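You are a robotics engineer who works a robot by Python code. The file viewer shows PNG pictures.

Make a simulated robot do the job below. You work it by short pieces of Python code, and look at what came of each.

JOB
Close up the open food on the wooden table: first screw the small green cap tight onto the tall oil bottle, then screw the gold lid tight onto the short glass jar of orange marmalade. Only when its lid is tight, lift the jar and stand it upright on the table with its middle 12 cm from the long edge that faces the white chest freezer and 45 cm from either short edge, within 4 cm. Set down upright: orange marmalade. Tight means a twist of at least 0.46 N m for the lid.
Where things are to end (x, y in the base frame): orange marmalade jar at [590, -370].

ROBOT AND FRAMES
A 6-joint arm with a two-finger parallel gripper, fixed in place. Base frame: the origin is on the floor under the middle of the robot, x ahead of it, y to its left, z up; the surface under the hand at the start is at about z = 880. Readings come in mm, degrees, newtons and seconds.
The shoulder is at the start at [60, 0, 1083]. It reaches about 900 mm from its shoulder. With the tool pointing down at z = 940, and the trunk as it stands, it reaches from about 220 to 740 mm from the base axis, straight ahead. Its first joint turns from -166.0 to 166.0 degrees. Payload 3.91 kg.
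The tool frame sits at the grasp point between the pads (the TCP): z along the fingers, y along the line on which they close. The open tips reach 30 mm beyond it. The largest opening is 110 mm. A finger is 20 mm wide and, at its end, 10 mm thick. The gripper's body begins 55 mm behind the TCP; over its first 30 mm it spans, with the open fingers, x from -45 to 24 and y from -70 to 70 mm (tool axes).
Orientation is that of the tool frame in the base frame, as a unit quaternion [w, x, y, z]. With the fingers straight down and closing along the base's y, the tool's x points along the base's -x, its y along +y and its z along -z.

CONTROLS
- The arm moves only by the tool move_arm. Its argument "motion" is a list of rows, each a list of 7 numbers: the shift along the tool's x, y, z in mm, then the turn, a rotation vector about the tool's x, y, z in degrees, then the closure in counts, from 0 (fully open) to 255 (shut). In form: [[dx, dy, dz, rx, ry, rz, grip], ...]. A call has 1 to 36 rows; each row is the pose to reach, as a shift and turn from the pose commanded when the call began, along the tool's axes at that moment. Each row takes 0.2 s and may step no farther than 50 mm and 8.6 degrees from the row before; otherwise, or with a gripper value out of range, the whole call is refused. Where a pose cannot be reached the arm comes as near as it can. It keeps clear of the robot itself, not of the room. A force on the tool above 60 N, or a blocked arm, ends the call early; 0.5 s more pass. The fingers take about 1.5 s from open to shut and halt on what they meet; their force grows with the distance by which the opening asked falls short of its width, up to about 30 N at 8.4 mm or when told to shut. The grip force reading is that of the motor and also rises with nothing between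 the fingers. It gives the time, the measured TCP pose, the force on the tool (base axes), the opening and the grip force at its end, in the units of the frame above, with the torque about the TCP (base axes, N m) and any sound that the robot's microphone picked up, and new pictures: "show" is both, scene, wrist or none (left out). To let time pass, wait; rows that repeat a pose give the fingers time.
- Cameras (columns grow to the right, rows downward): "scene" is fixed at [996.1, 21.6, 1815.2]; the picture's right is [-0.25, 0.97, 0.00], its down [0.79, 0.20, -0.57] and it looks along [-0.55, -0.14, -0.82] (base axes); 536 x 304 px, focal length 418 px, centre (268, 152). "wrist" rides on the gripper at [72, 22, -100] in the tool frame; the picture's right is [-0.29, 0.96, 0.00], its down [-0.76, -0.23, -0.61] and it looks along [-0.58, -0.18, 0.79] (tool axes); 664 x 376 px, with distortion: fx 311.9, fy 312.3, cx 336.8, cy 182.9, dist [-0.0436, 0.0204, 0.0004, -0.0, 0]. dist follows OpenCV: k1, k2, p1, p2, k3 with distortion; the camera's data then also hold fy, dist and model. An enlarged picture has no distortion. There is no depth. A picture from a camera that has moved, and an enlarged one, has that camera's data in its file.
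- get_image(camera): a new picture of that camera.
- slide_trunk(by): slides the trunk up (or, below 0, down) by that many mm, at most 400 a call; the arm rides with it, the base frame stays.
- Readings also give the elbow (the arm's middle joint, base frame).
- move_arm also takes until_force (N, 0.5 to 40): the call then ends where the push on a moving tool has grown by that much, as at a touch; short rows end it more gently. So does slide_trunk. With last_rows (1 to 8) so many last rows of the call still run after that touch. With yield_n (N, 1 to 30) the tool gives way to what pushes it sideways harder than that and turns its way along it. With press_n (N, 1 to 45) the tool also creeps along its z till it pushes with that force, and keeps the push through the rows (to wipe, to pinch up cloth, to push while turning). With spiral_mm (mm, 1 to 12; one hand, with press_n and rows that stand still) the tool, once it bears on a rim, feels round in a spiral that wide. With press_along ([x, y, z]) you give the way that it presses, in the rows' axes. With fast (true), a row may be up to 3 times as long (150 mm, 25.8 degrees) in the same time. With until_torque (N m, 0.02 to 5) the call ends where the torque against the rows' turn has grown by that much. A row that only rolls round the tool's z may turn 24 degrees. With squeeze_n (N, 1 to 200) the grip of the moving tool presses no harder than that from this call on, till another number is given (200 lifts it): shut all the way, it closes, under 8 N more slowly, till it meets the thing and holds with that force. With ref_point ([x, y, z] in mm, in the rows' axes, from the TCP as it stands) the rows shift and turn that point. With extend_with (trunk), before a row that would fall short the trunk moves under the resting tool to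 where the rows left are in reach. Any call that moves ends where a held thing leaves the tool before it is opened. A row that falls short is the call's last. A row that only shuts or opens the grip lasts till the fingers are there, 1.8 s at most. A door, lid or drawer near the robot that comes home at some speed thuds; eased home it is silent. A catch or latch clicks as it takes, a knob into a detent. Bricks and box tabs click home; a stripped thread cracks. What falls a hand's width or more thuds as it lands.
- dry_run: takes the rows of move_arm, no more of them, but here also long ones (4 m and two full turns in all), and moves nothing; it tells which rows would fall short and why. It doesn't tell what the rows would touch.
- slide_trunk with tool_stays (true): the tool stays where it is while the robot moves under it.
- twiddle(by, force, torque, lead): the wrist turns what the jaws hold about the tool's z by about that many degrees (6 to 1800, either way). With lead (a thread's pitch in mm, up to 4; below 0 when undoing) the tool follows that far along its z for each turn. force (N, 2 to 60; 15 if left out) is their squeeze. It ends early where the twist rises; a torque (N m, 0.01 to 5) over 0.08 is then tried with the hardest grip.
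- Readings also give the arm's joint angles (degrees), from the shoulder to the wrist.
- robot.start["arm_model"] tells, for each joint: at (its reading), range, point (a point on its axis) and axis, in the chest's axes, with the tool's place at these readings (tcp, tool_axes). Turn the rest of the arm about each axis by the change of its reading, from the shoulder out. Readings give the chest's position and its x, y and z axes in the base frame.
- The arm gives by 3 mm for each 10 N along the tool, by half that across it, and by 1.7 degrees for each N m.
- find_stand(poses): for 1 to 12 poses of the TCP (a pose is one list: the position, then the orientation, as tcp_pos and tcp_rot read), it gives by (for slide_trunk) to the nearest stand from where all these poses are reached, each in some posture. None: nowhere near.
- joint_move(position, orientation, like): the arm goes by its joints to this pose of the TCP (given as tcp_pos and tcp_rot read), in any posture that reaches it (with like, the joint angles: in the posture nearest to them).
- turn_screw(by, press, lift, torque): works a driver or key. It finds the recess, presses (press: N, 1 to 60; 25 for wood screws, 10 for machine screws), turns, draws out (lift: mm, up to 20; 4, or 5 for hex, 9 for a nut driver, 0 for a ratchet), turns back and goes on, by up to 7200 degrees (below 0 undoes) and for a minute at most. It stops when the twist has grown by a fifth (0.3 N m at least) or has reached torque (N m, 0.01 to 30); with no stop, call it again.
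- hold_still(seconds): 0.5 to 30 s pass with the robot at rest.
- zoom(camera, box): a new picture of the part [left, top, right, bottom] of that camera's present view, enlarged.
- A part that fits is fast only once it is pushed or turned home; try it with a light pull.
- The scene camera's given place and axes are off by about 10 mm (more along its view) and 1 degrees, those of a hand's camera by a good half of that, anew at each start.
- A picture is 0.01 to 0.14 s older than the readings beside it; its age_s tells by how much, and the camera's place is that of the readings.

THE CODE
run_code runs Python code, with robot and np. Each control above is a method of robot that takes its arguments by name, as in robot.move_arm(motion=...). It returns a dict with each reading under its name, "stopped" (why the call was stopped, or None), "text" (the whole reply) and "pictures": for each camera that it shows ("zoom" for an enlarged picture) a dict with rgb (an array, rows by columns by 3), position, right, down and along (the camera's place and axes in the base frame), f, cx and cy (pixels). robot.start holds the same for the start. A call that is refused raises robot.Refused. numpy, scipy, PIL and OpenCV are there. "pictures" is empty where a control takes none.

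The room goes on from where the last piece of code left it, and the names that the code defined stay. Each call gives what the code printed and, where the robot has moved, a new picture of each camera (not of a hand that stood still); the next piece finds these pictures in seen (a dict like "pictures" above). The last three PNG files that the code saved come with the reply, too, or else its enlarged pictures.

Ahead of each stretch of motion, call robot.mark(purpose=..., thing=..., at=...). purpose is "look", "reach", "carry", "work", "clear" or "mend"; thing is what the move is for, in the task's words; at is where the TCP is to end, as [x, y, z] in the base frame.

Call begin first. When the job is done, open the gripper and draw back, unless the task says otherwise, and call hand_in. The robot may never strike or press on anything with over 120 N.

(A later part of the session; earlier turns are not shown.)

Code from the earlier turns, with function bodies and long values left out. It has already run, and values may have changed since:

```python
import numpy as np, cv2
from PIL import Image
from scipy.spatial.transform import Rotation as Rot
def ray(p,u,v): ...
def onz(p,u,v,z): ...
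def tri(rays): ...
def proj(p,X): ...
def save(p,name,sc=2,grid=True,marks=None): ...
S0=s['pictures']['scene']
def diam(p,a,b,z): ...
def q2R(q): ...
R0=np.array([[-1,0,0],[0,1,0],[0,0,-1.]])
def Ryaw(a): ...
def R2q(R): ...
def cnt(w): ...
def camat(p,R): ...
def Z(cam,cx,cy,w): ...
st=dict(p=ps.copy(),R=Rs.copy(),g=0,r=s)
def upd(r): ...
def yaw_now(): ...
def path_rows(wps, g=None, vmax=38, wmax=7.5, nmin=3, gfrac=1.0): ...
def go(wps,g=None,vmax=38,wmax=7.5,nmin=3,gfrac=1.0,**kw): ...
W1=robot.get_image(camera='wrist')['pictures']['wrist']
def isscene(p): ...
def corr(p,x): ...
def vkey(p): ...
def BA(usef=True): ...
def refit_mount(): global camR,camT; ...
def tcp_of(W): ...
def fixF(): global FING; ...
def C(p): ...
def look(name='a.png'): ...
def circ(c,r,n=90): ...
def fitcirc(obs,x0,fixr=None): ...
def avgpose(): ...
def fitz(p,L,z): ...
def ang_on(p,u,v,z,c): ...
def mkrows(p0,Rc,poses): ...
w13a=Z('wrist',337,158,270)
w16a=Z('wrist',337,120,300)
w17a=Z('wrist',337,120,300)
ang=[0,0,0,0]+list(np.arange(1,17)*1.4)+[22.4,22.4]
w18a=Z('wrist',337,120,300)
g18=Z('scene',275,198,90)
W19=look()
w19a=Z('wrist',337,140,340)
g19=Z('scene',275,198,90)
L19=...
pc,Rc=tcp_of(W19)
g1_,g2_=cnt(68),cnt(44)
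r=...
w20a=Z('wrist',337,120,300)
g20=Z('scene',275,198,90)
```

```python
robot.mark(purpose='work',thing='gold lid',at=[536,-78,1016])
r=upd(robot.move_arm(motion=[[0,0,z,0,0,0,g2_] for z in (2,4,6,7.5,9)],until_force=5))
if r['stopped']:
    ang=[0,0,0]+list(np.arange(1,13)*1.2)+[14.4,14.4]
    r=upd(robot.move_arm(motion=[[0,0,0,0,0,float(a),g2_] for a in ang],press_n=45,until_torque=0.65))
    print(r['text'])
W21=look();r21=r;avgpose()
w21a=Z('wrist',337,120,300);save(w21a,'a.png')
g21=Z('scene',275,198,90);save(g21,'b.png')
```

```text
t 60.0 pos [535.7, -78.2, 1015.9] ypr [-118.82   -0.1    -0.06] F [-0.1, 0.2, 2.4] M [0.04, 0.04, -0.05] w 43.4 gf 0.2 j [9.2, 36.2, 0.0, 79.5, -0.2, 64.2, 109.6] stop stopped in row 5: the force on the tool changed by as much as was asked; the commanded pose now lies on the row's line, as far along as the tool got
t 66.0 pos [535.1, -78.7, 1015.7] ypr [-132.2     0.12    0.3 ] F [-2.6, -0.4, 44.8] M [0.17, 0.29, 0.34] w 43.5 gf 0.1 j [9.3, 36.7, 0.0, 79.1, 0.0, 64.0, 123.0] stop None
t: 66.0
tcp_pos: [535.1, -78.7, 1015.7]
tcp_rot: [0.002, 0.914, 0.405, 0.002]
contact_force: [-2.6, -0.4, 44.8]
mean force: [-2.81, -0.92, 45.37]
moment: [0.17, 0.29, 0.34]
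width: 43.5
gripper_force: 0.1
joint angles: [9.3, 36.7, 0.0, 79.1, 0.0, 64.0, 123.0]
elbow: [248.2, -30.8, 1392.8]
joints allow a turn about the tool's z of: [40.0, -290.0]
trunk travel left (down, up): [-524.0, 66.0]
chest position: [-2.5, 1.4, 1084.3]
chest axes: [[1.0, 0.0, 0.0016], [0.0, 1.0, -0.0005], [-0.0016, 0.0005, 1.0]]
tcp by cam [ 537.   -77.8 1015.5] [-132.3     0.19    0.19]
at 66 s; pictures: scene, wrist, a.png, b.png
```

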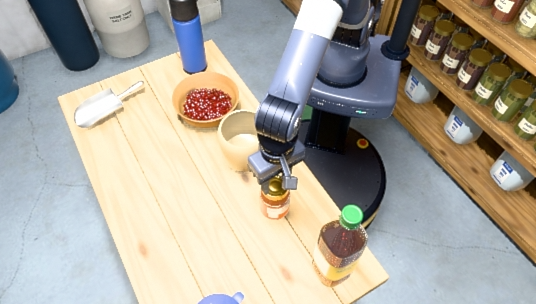

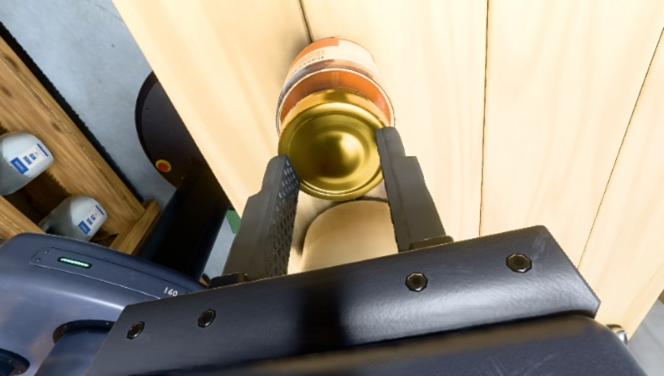

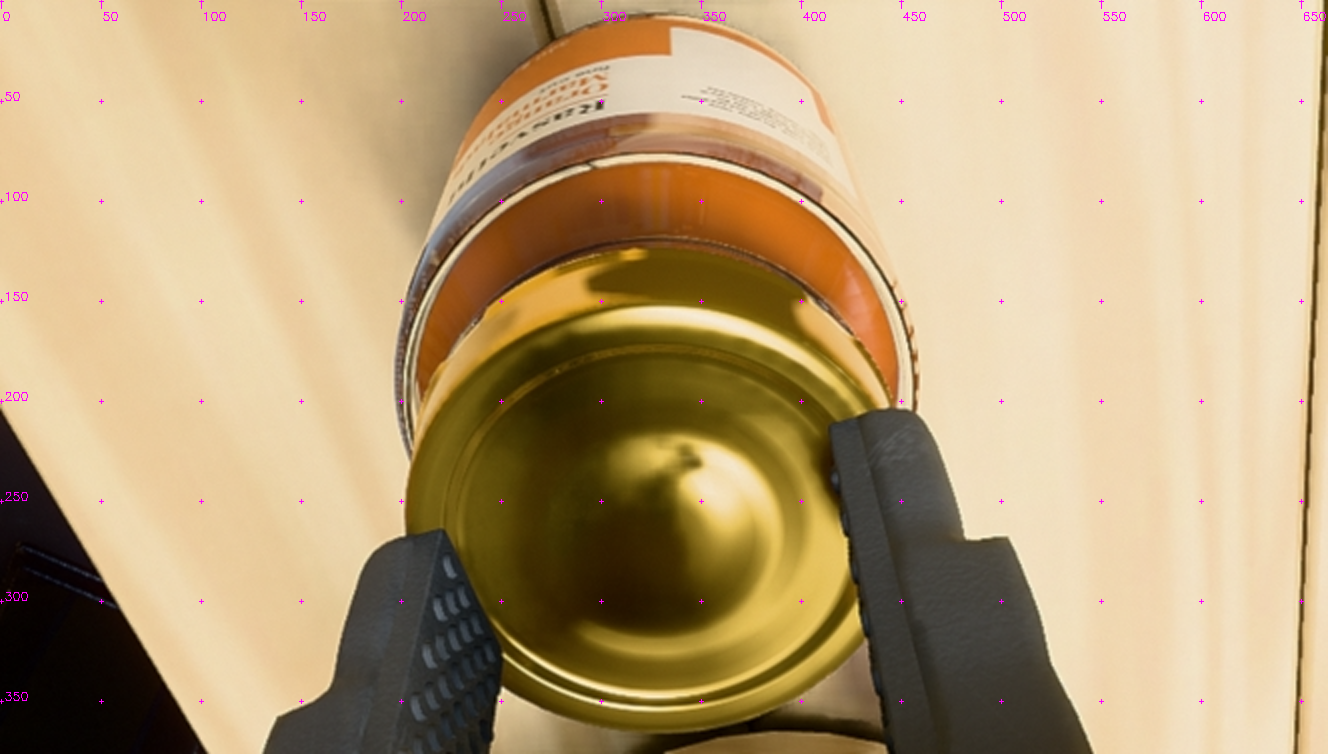

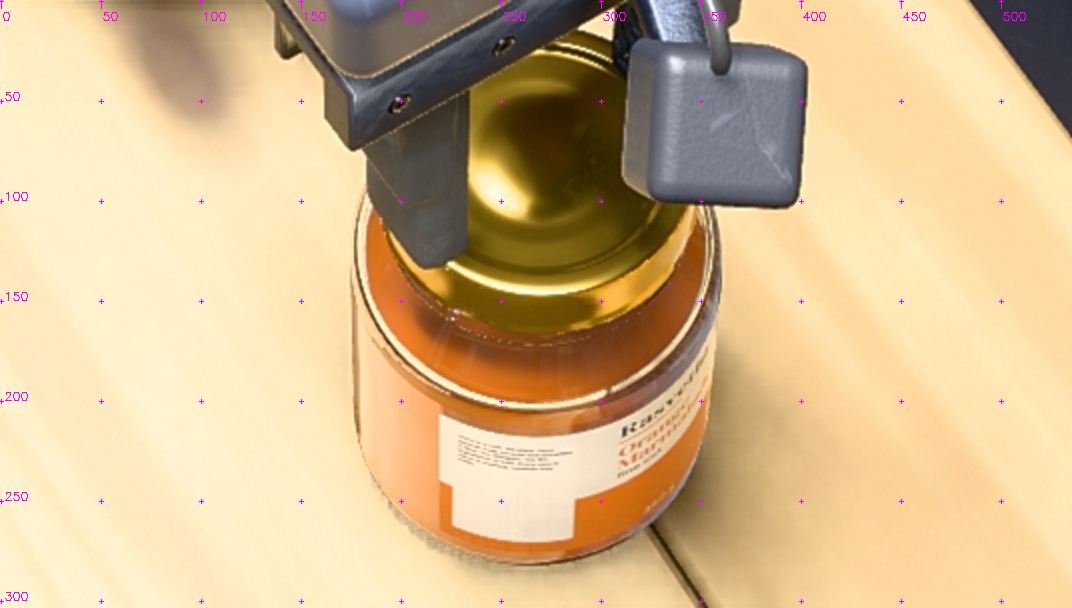

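```python
def unwrap(p,c,rad,zs,angs):
    A,Zz=np.meshgrid(np.radians(angs),zs)
    X=np.stack([c[0]+rad*np.cos(A),c[1]+rad*np.sin(A),Zz],-1).reshape(-1,3)
    uv=proj(C(p),X).reshape(len(zs),len(angs),2).astype(np.float32)
    return cv2.remap(np.array(p['rgb']),uv[...,0],uv[...,1],cv2.INTER_CUBIC)
def strip(p,dzb,name):
    pc,Rc=tcp_of(p);y=Rot.from_matrix(Rc@R0.T).as_euler('ZYX',degrees=True)[0]
    angs=y+163-np.linspace(-80,80,1281)
    im=unwrap(p,pc[:2],30.0,pc[2]-dzb+np.linspace(-9,9,100),angs)
    for k in range(0,1281,80):cv2.line(im,(k,0),(k,8),(255,0,255),1);cv2.putText(im,str(k//8-80),(k+2,18),0,.4,(255,255,255),1)
    cv2.putText(im,name,(600,90),0,.6,(0,0,255),2);return im
Image.fromarray(np.vstack([strip(w13a,33.3,'13'),strip(w16a,33.3,'16'),strip(w17a,33.3,'17'),strip(w18a,19.8,'18'),strip(w20a,47.5,'20'),strip(w21a,42.5,'21')])).save('a.png')
w21b=Z('wrist',337,112,130);save(w21b,'b.png')
```

```text
at 66 s; pictures: a.png, b.png
```

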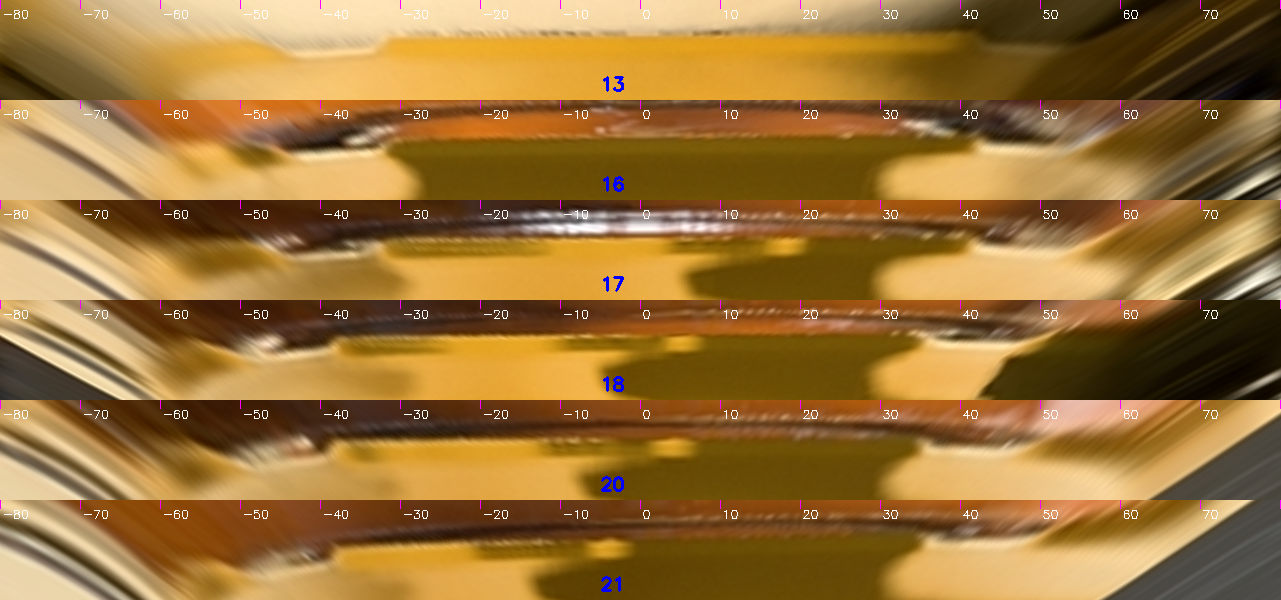

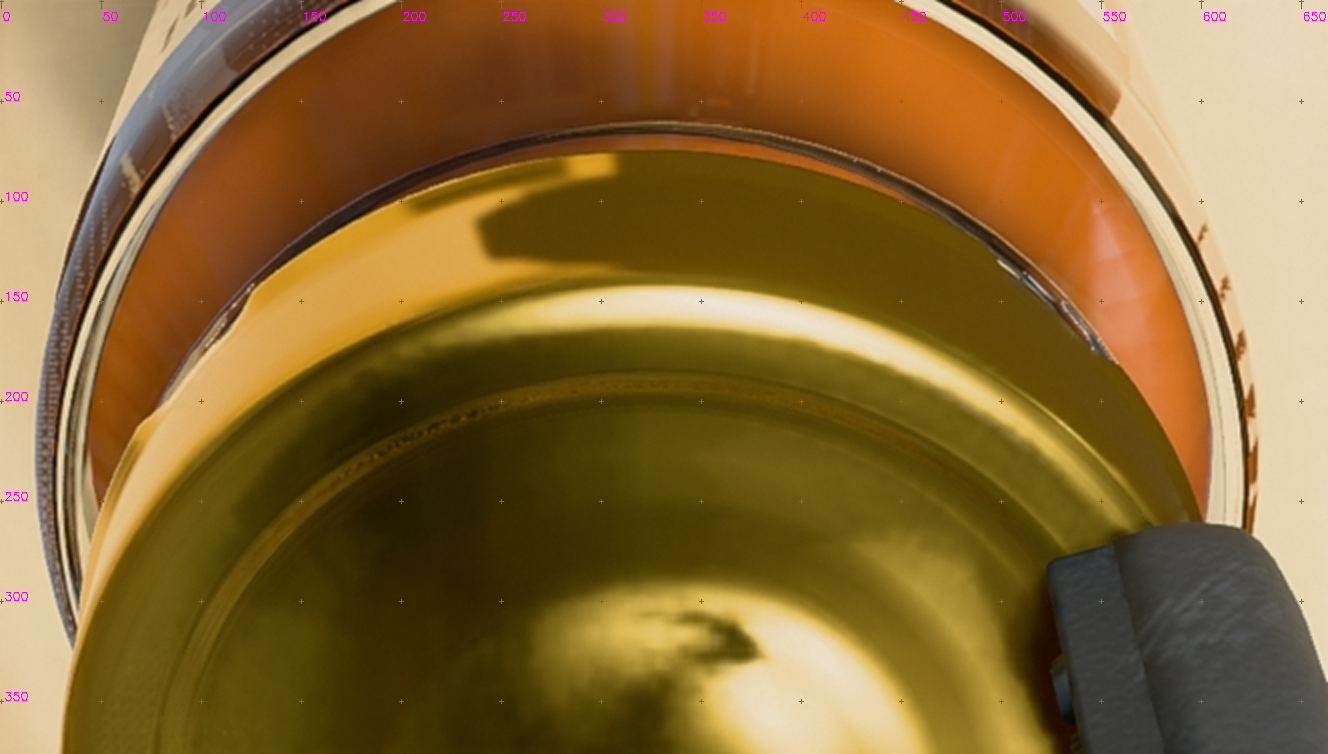

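```python
ang=list(np.arange(1,11)*1.3)
r=upd(robot.move_arm(motion=[[0,0,0,0,0,float(a),g2_] for a in ang],press_n=45,until_torque=0.3))
W22=look();r22=r;avgpose()
w22a=Z('wrist',337,120,300);save(w22a,'a.png')
g22=Z('scene',275,198,90);save(g22,'b.png')
Image.fromarray(np.vstack([strip(w21a,42.5,'21'),strip(w22a,42.5,'22')])).save('c.png')
```

```text
t 70.0 pos [534.9, -78.5, 1015.7] ypr [-145.09    0.51    0.28] F [-4.9, -1.2, 46.2] M [0.19, 0.45, 0.62] w 43.5 gf 0.4 j [9.3, 36.6, 0.0, 79.3, 0.2, 63.7, 135.6] stop None
tcp by cam [ 534.8  -77.3 1015.7] [-145.      0.46    0.3 ]
at 70 s; pictures: scene, wrist, a.png, b.png, c.png
```

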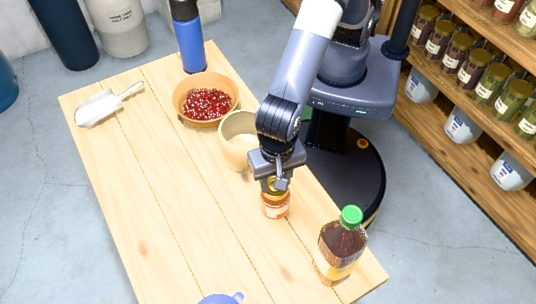

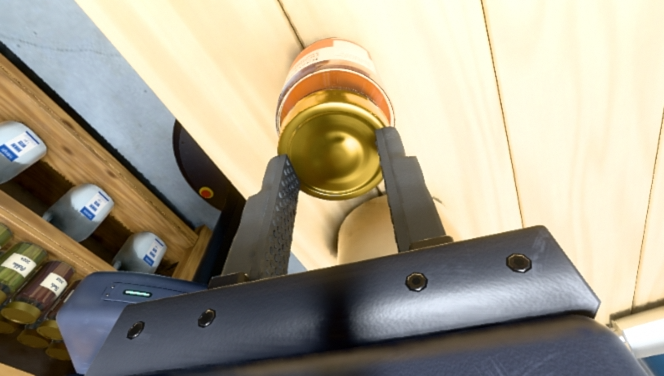

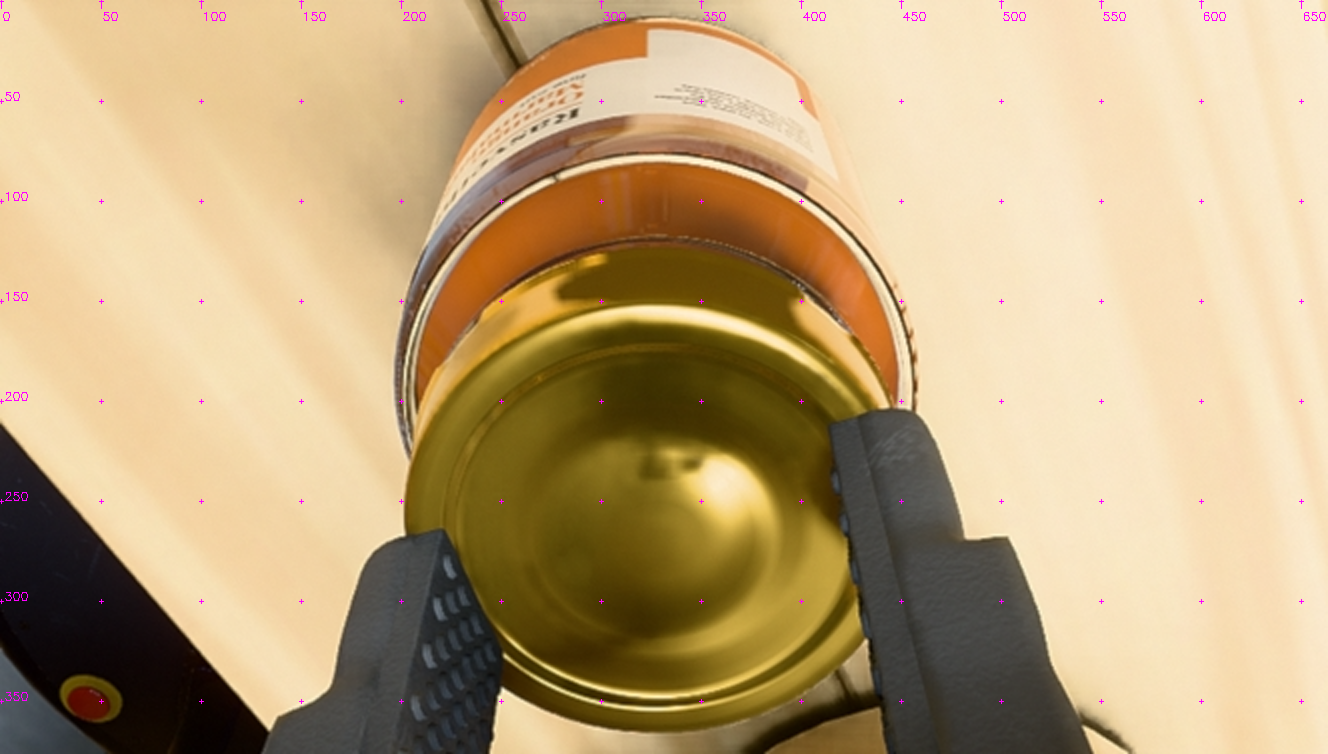

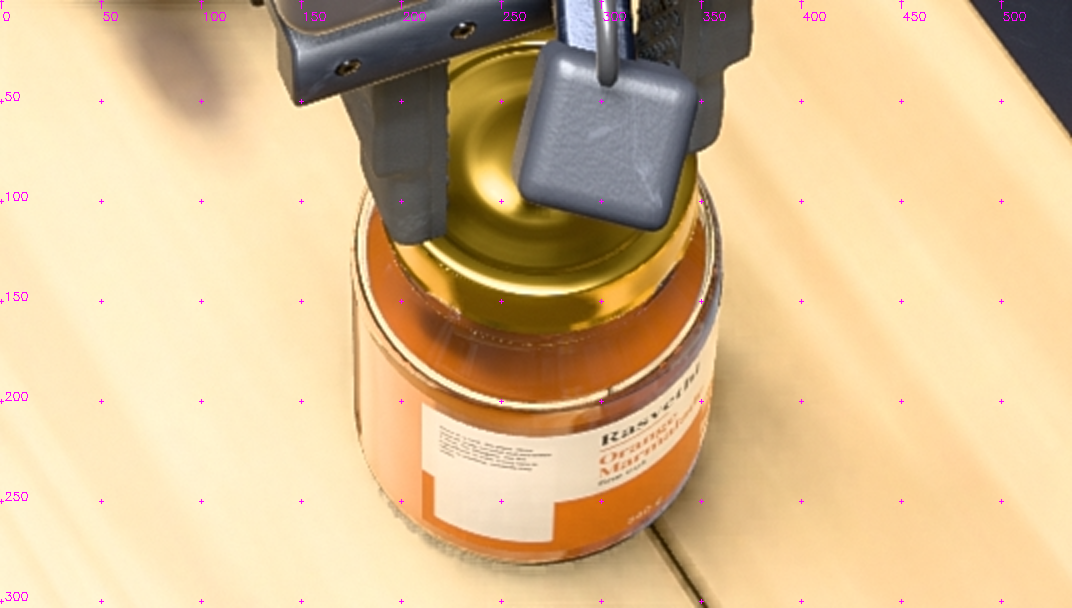

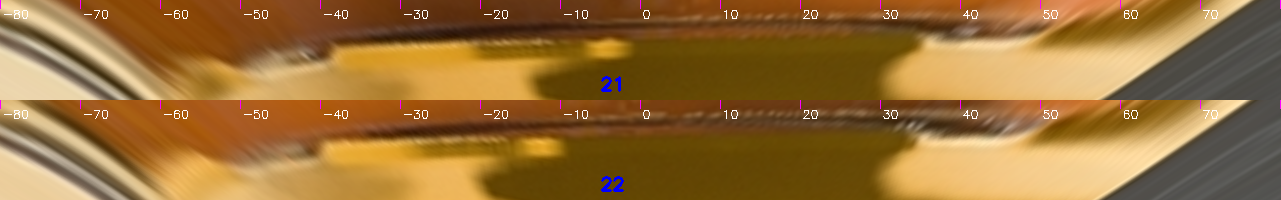

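```python
robot.mark(purpose='clear',thing='gold lid',at=[535.5,-78,1021])
r=upd(robot.move_arm(motion=[[0,0,0,0,0,-0.9,g2_]]*2,press_n=2))
print([np.round(onz(C(S0),u,v,881)) for u,v in [(58,97),(212,40),(388,278)]],np.round(onz(C(W1),142,175,881)))
if r['contact_force'][2]<8:
    robot.mark(purpose='reach',thing='orange marmalade jar',at=[535.5,-78,962])
    g3_=cnt(90)
    r=upd(robot.move_arm(motion=[[0,0,-4,0,0,0,g2_],[0,0,-6,0,0,0,cnt(50)],[0,0,-6,0,0,0,g3_]]));st['g']=g3_
W23=look();r23=r;avgpose()
w23a=Z('wrist',337,120,300);save(w23a,'a.png',marks=[proj(C(w23a),circ([*tcp_of(W23)[0][:2],983],29.2))])
g23=Z('scene',275,198,90);save(g23,'b.png')
```

```text
t 70.8 pos [535.2, -78.6, 1016.1] ypr [-145.09    0.      0.  ] F [-2.1, 0.5, 9.6] M [0.01, 0.1, -0.04] w 43.5 gf 0.2 j [9.3, 36.4, 0.0, 79.2, 0.0, 64.4, 135.7] stop None
[array([ 356., -772.,  881.]), array([   5., -423.,  881.]), array([640., 207., 881.])] [ 984. -141.  881.]
tcp by cam [ 535.5  -76.3 1015.5] [-144.97    0.07   -0.02]
at 71 s; pictures: scene, wrist, a.png, b.png
```

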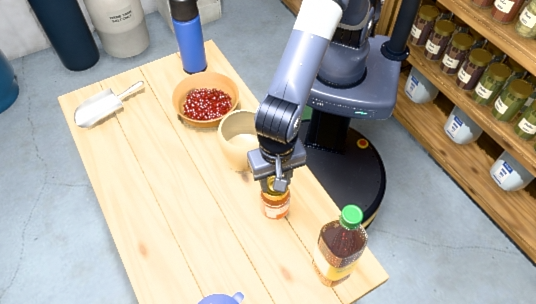

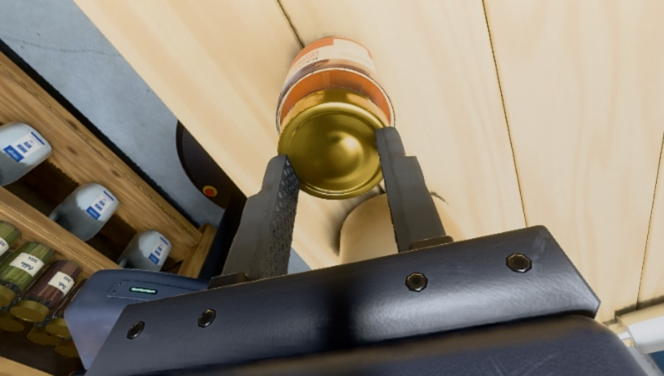

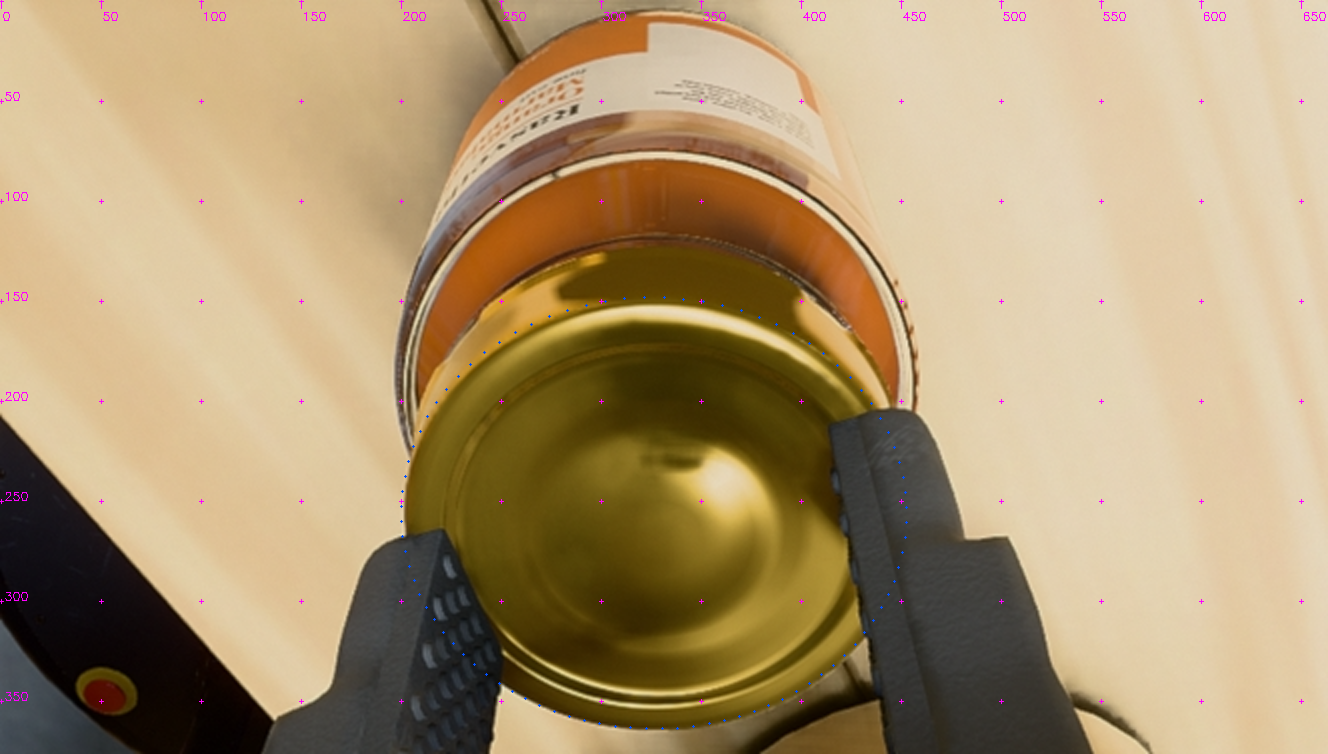

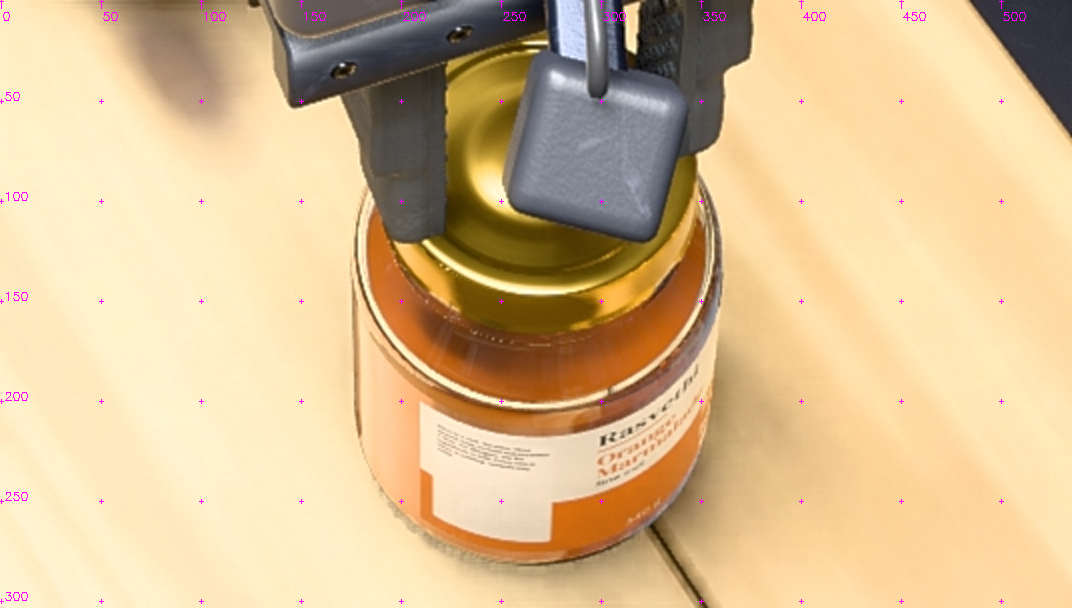

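```python
robot.mark(purpose='reach',thing='orange marmalade jar',at=[535.5,-78,962])
g3_=cnt(90)
rows=[[0,0,-6,0,0,0,g2_],[0,0,-9,0,0,0,g2_],[0,0,-9,0,0,0,g3_]]+[[0,0,z,0,0,0,g3_] for z in (-2,12,28,42,50)]+[[0,0,50,0,0,0,255]]
r=upd(robot.move_arm(motion=rows));st['g']=255
W24=look();r24=r;avgpose()
g24=Z('scene',275,198,130);save(g24,'b.png')
```

```text
t 75.0 pos [536.7, -76.5, 962.5] ypr [-145.09   -0.07   -0.14] F [-2.4, -0.4, 4.6] M [0.01, 0.04, -0.01] w 69.5 gf 30.1 j [9.3, 41.2, 0.0, 81.9, 0.0, 56.9, 135.8] stop None
tcp by cam [536.1 -76.4 961.5] [-145.19   -0.14   -0.07]
at 75 s; pictures: scene, wrist, b.png
```

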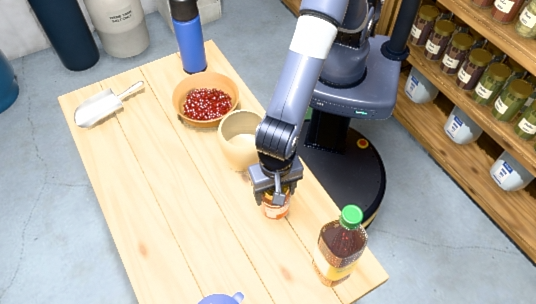

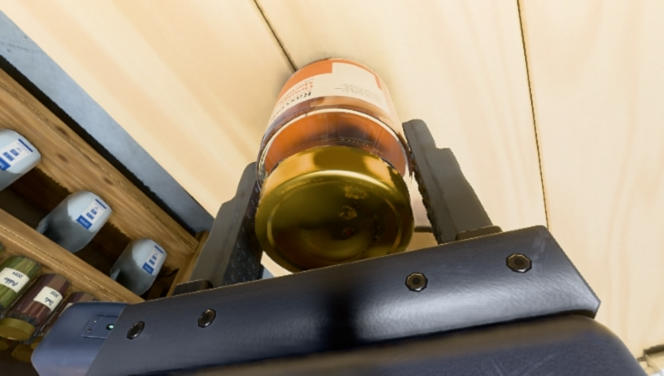

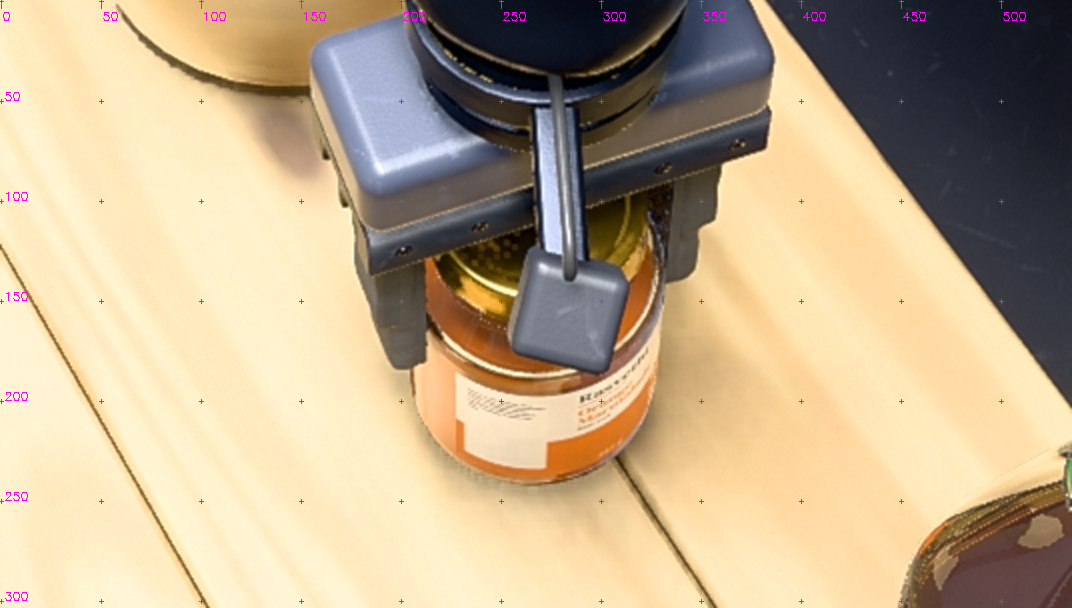

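```python
robot.mark(purpose='carry',thing='orange marmalade jar',at=[590,-370,962])
r=go([([538,-82,1000],-145),([572,-220,1028],-145),([589,-362,1005],-145),([590,-370,975],-145)],vmax=32)
if not r['stopped']:
    r=upd(robot.move_arm(motion=[[0,0,z,0,0,0,255] for z in (4,8,11,13,15,17,19,21)],until_force=6))
W25=look();r25=r;avgpose()
```

```text
t 79.0 pos [588.7, -370.7, 975.3] ypr [-145.09   -0.07   -0.14] F [-0.1, -0.7, -4.7] M [0.0, 0.01, -0.01] w 69.5 gf 29.5 j [35.0, 65.2, 0.0, 33.9, 0.0, 81.0, 110.2] stop None
t 80.9 pos [590.0, -371.1, 963.2] ypr [-145.09    0.      0.  ] F [0.2, -0.3, -2.7] M [0.0, -0.07, 0.0] w 69.5 gf 29.5 j [35.0, 65.8, 0.0, 34.8, 0.0, 79.4, 110.1] stop stopped in row 7: the force on the tool changed by as much as was asked; the commanded pose now lies on the row's line, as far along as the tool got
tcp by cam [ 588.2 -369.7  961.7] [-145.14   -0.07   -0.07]
at 81 s; pictures: scene, wrist
```

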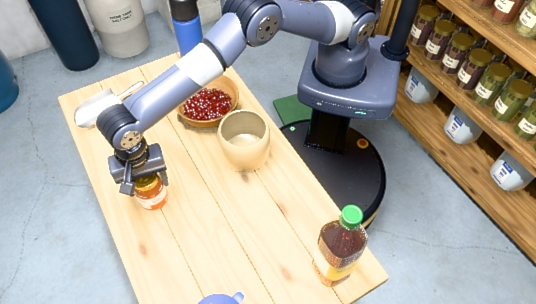

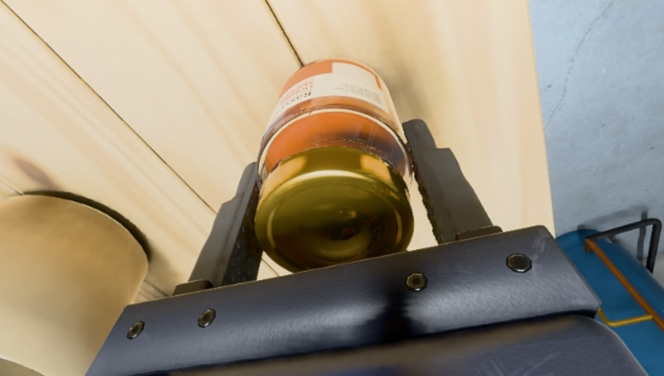

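```python
robot.mark(purpose='clear',thing='orange marmalade jar',at=[550,-335,1130])
g4_=cnt(100)
st['g']=g4_
rows,_=path_rows([([st['p'][0],st['p'][1],1040],-145),([550,-335,1130],-145)],0,vmax=32)
r=upd(robot.move_arm(motion=[[0,0,1,0,0,0,255],[0,0,1,0,0,0,g4_]]+rows));st['g']=0
print(r['text'])
W26=look()
f1=Z('scene',150,190,110);save(f1,'a.png',marks=[proj(C(f1),circ([590,-370,984],29.3)),proj(C(f1),circ([590,-370,884],34))])
f2=Z('scene',340,245,170);save(f2,'b.png')
S1=robot.get_image(camera='scene')['pictures']['scene']
Image.fromarray(cv2.resize(((S0['rgb'].astype(int)+S1['rgb'])//2).astype(np.uint8),None,fx=2,fy=2)).save('c.png')
```

```text
t 83.8 pos [549.3, -336.2, 1130.2] ypr [-145.2     0.44    0.14] F [0.0, 0.0, -0.4] M [0.01, -0.04, 0.01] w 108.9 gf 0.0 j [34.5, 48.6, 0.0, 38.1, 0.3, 93.0, 110.6] stop None
t: 83.8
tcp_pos: [549.3, -336.2, 1130.2]
tcp_rot: [0.0, 0.954, 0.299, 0.004]
contact_force: [0.0, 0.0, -0.4]
moment: [0.01, -0.04, 0.01]
width: 108.9
gripper_force: 0.0
joint angles: [34.5, 48.6, 0.0, 38.1, 0.3, 93.0, 110.6]
elbow: [271.1, -144.3, 1347.4]
joints allow a turn about the tool's z of: [60.0, -280.0]
trunk travel left (down, up): [-524.0, 66.0]
chest position: [0.6, -0.1, 1082.6]
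chest axes: [[1.0, 0.0, -0.0009], [0.0, 1.0, 0.0004], [0.0009, -0.0004, 1.0]]
tcp by cam [ 549.  -334.4 1128.9] [-145.13    0.41    0.13]
at 84 s; pictures: scene, wrist, a.png, b.png, c.png
```

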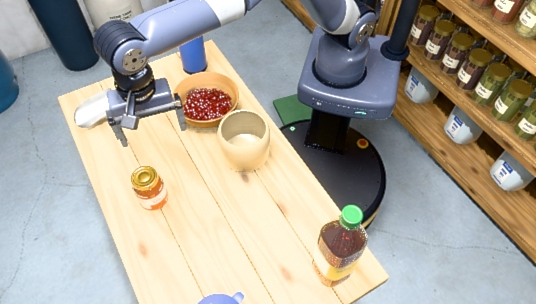

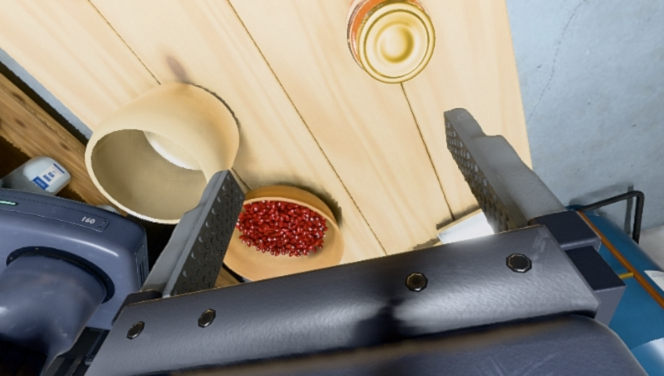

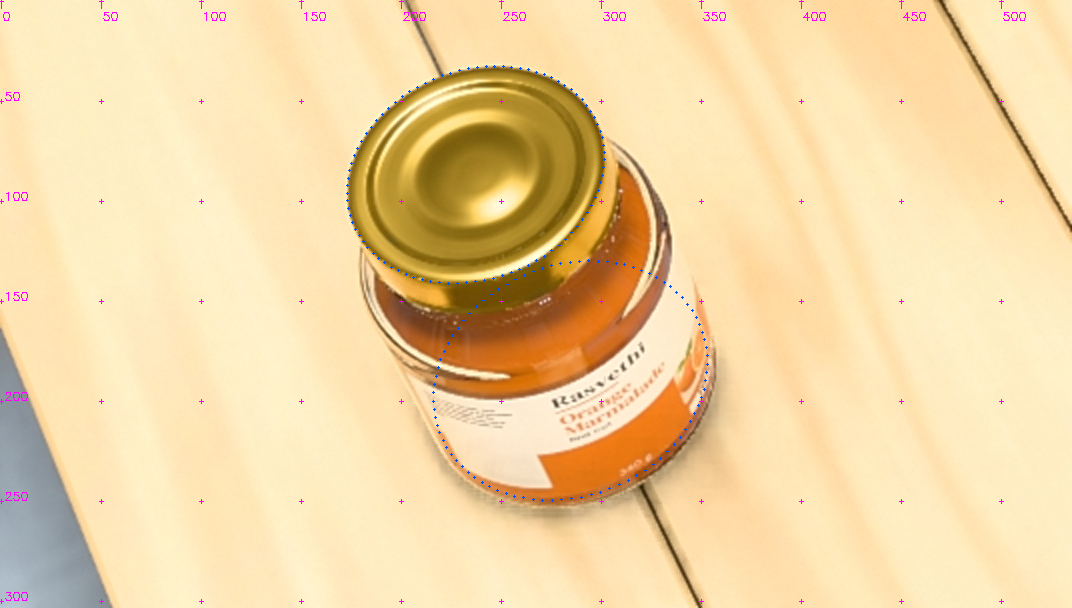

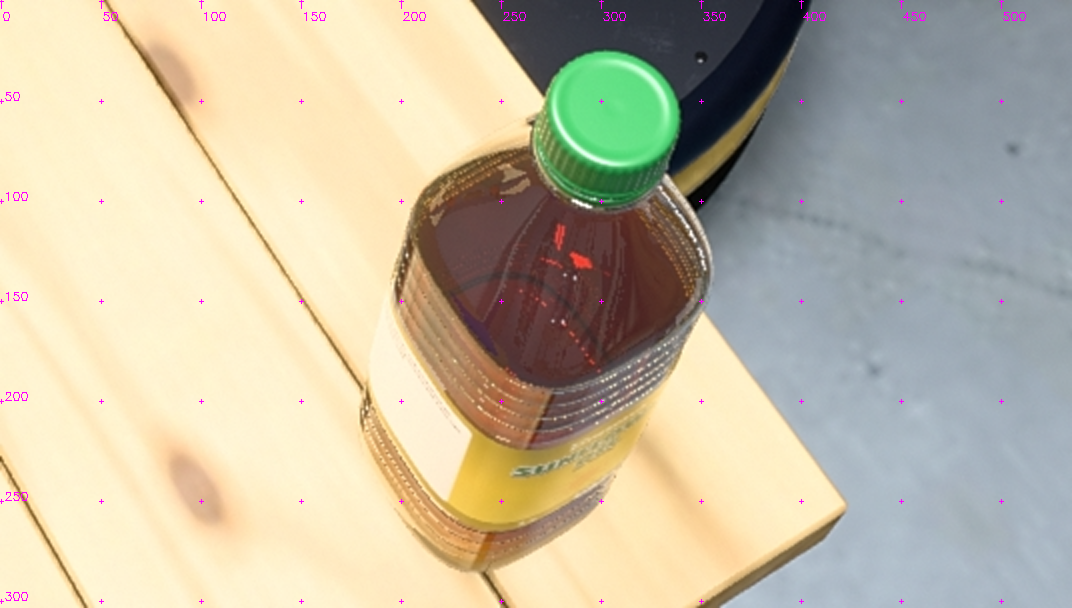

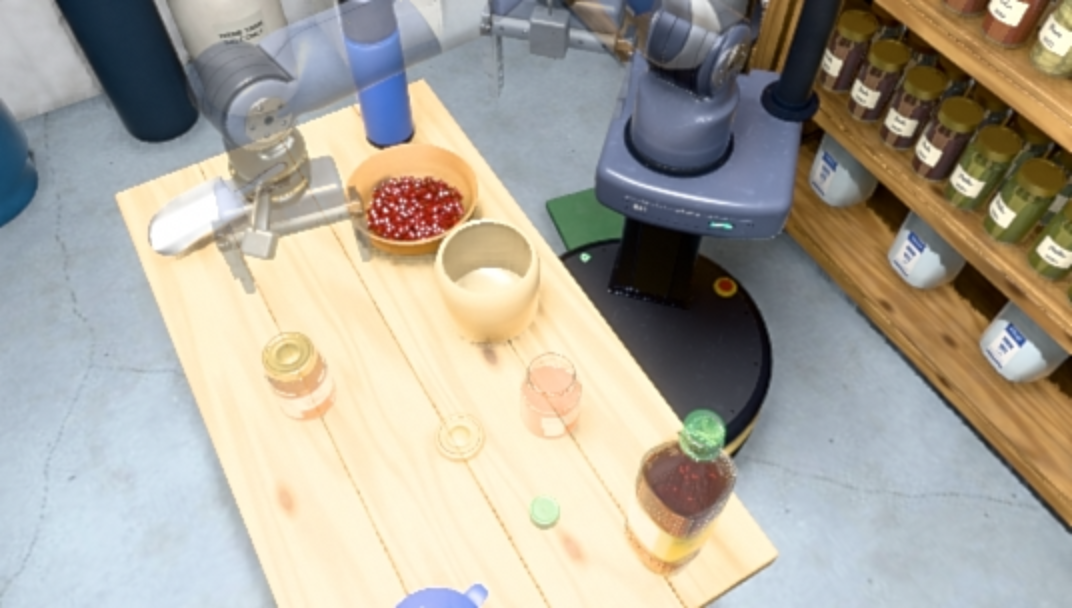

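Request:
hand_in()

```text
Handed in.
```

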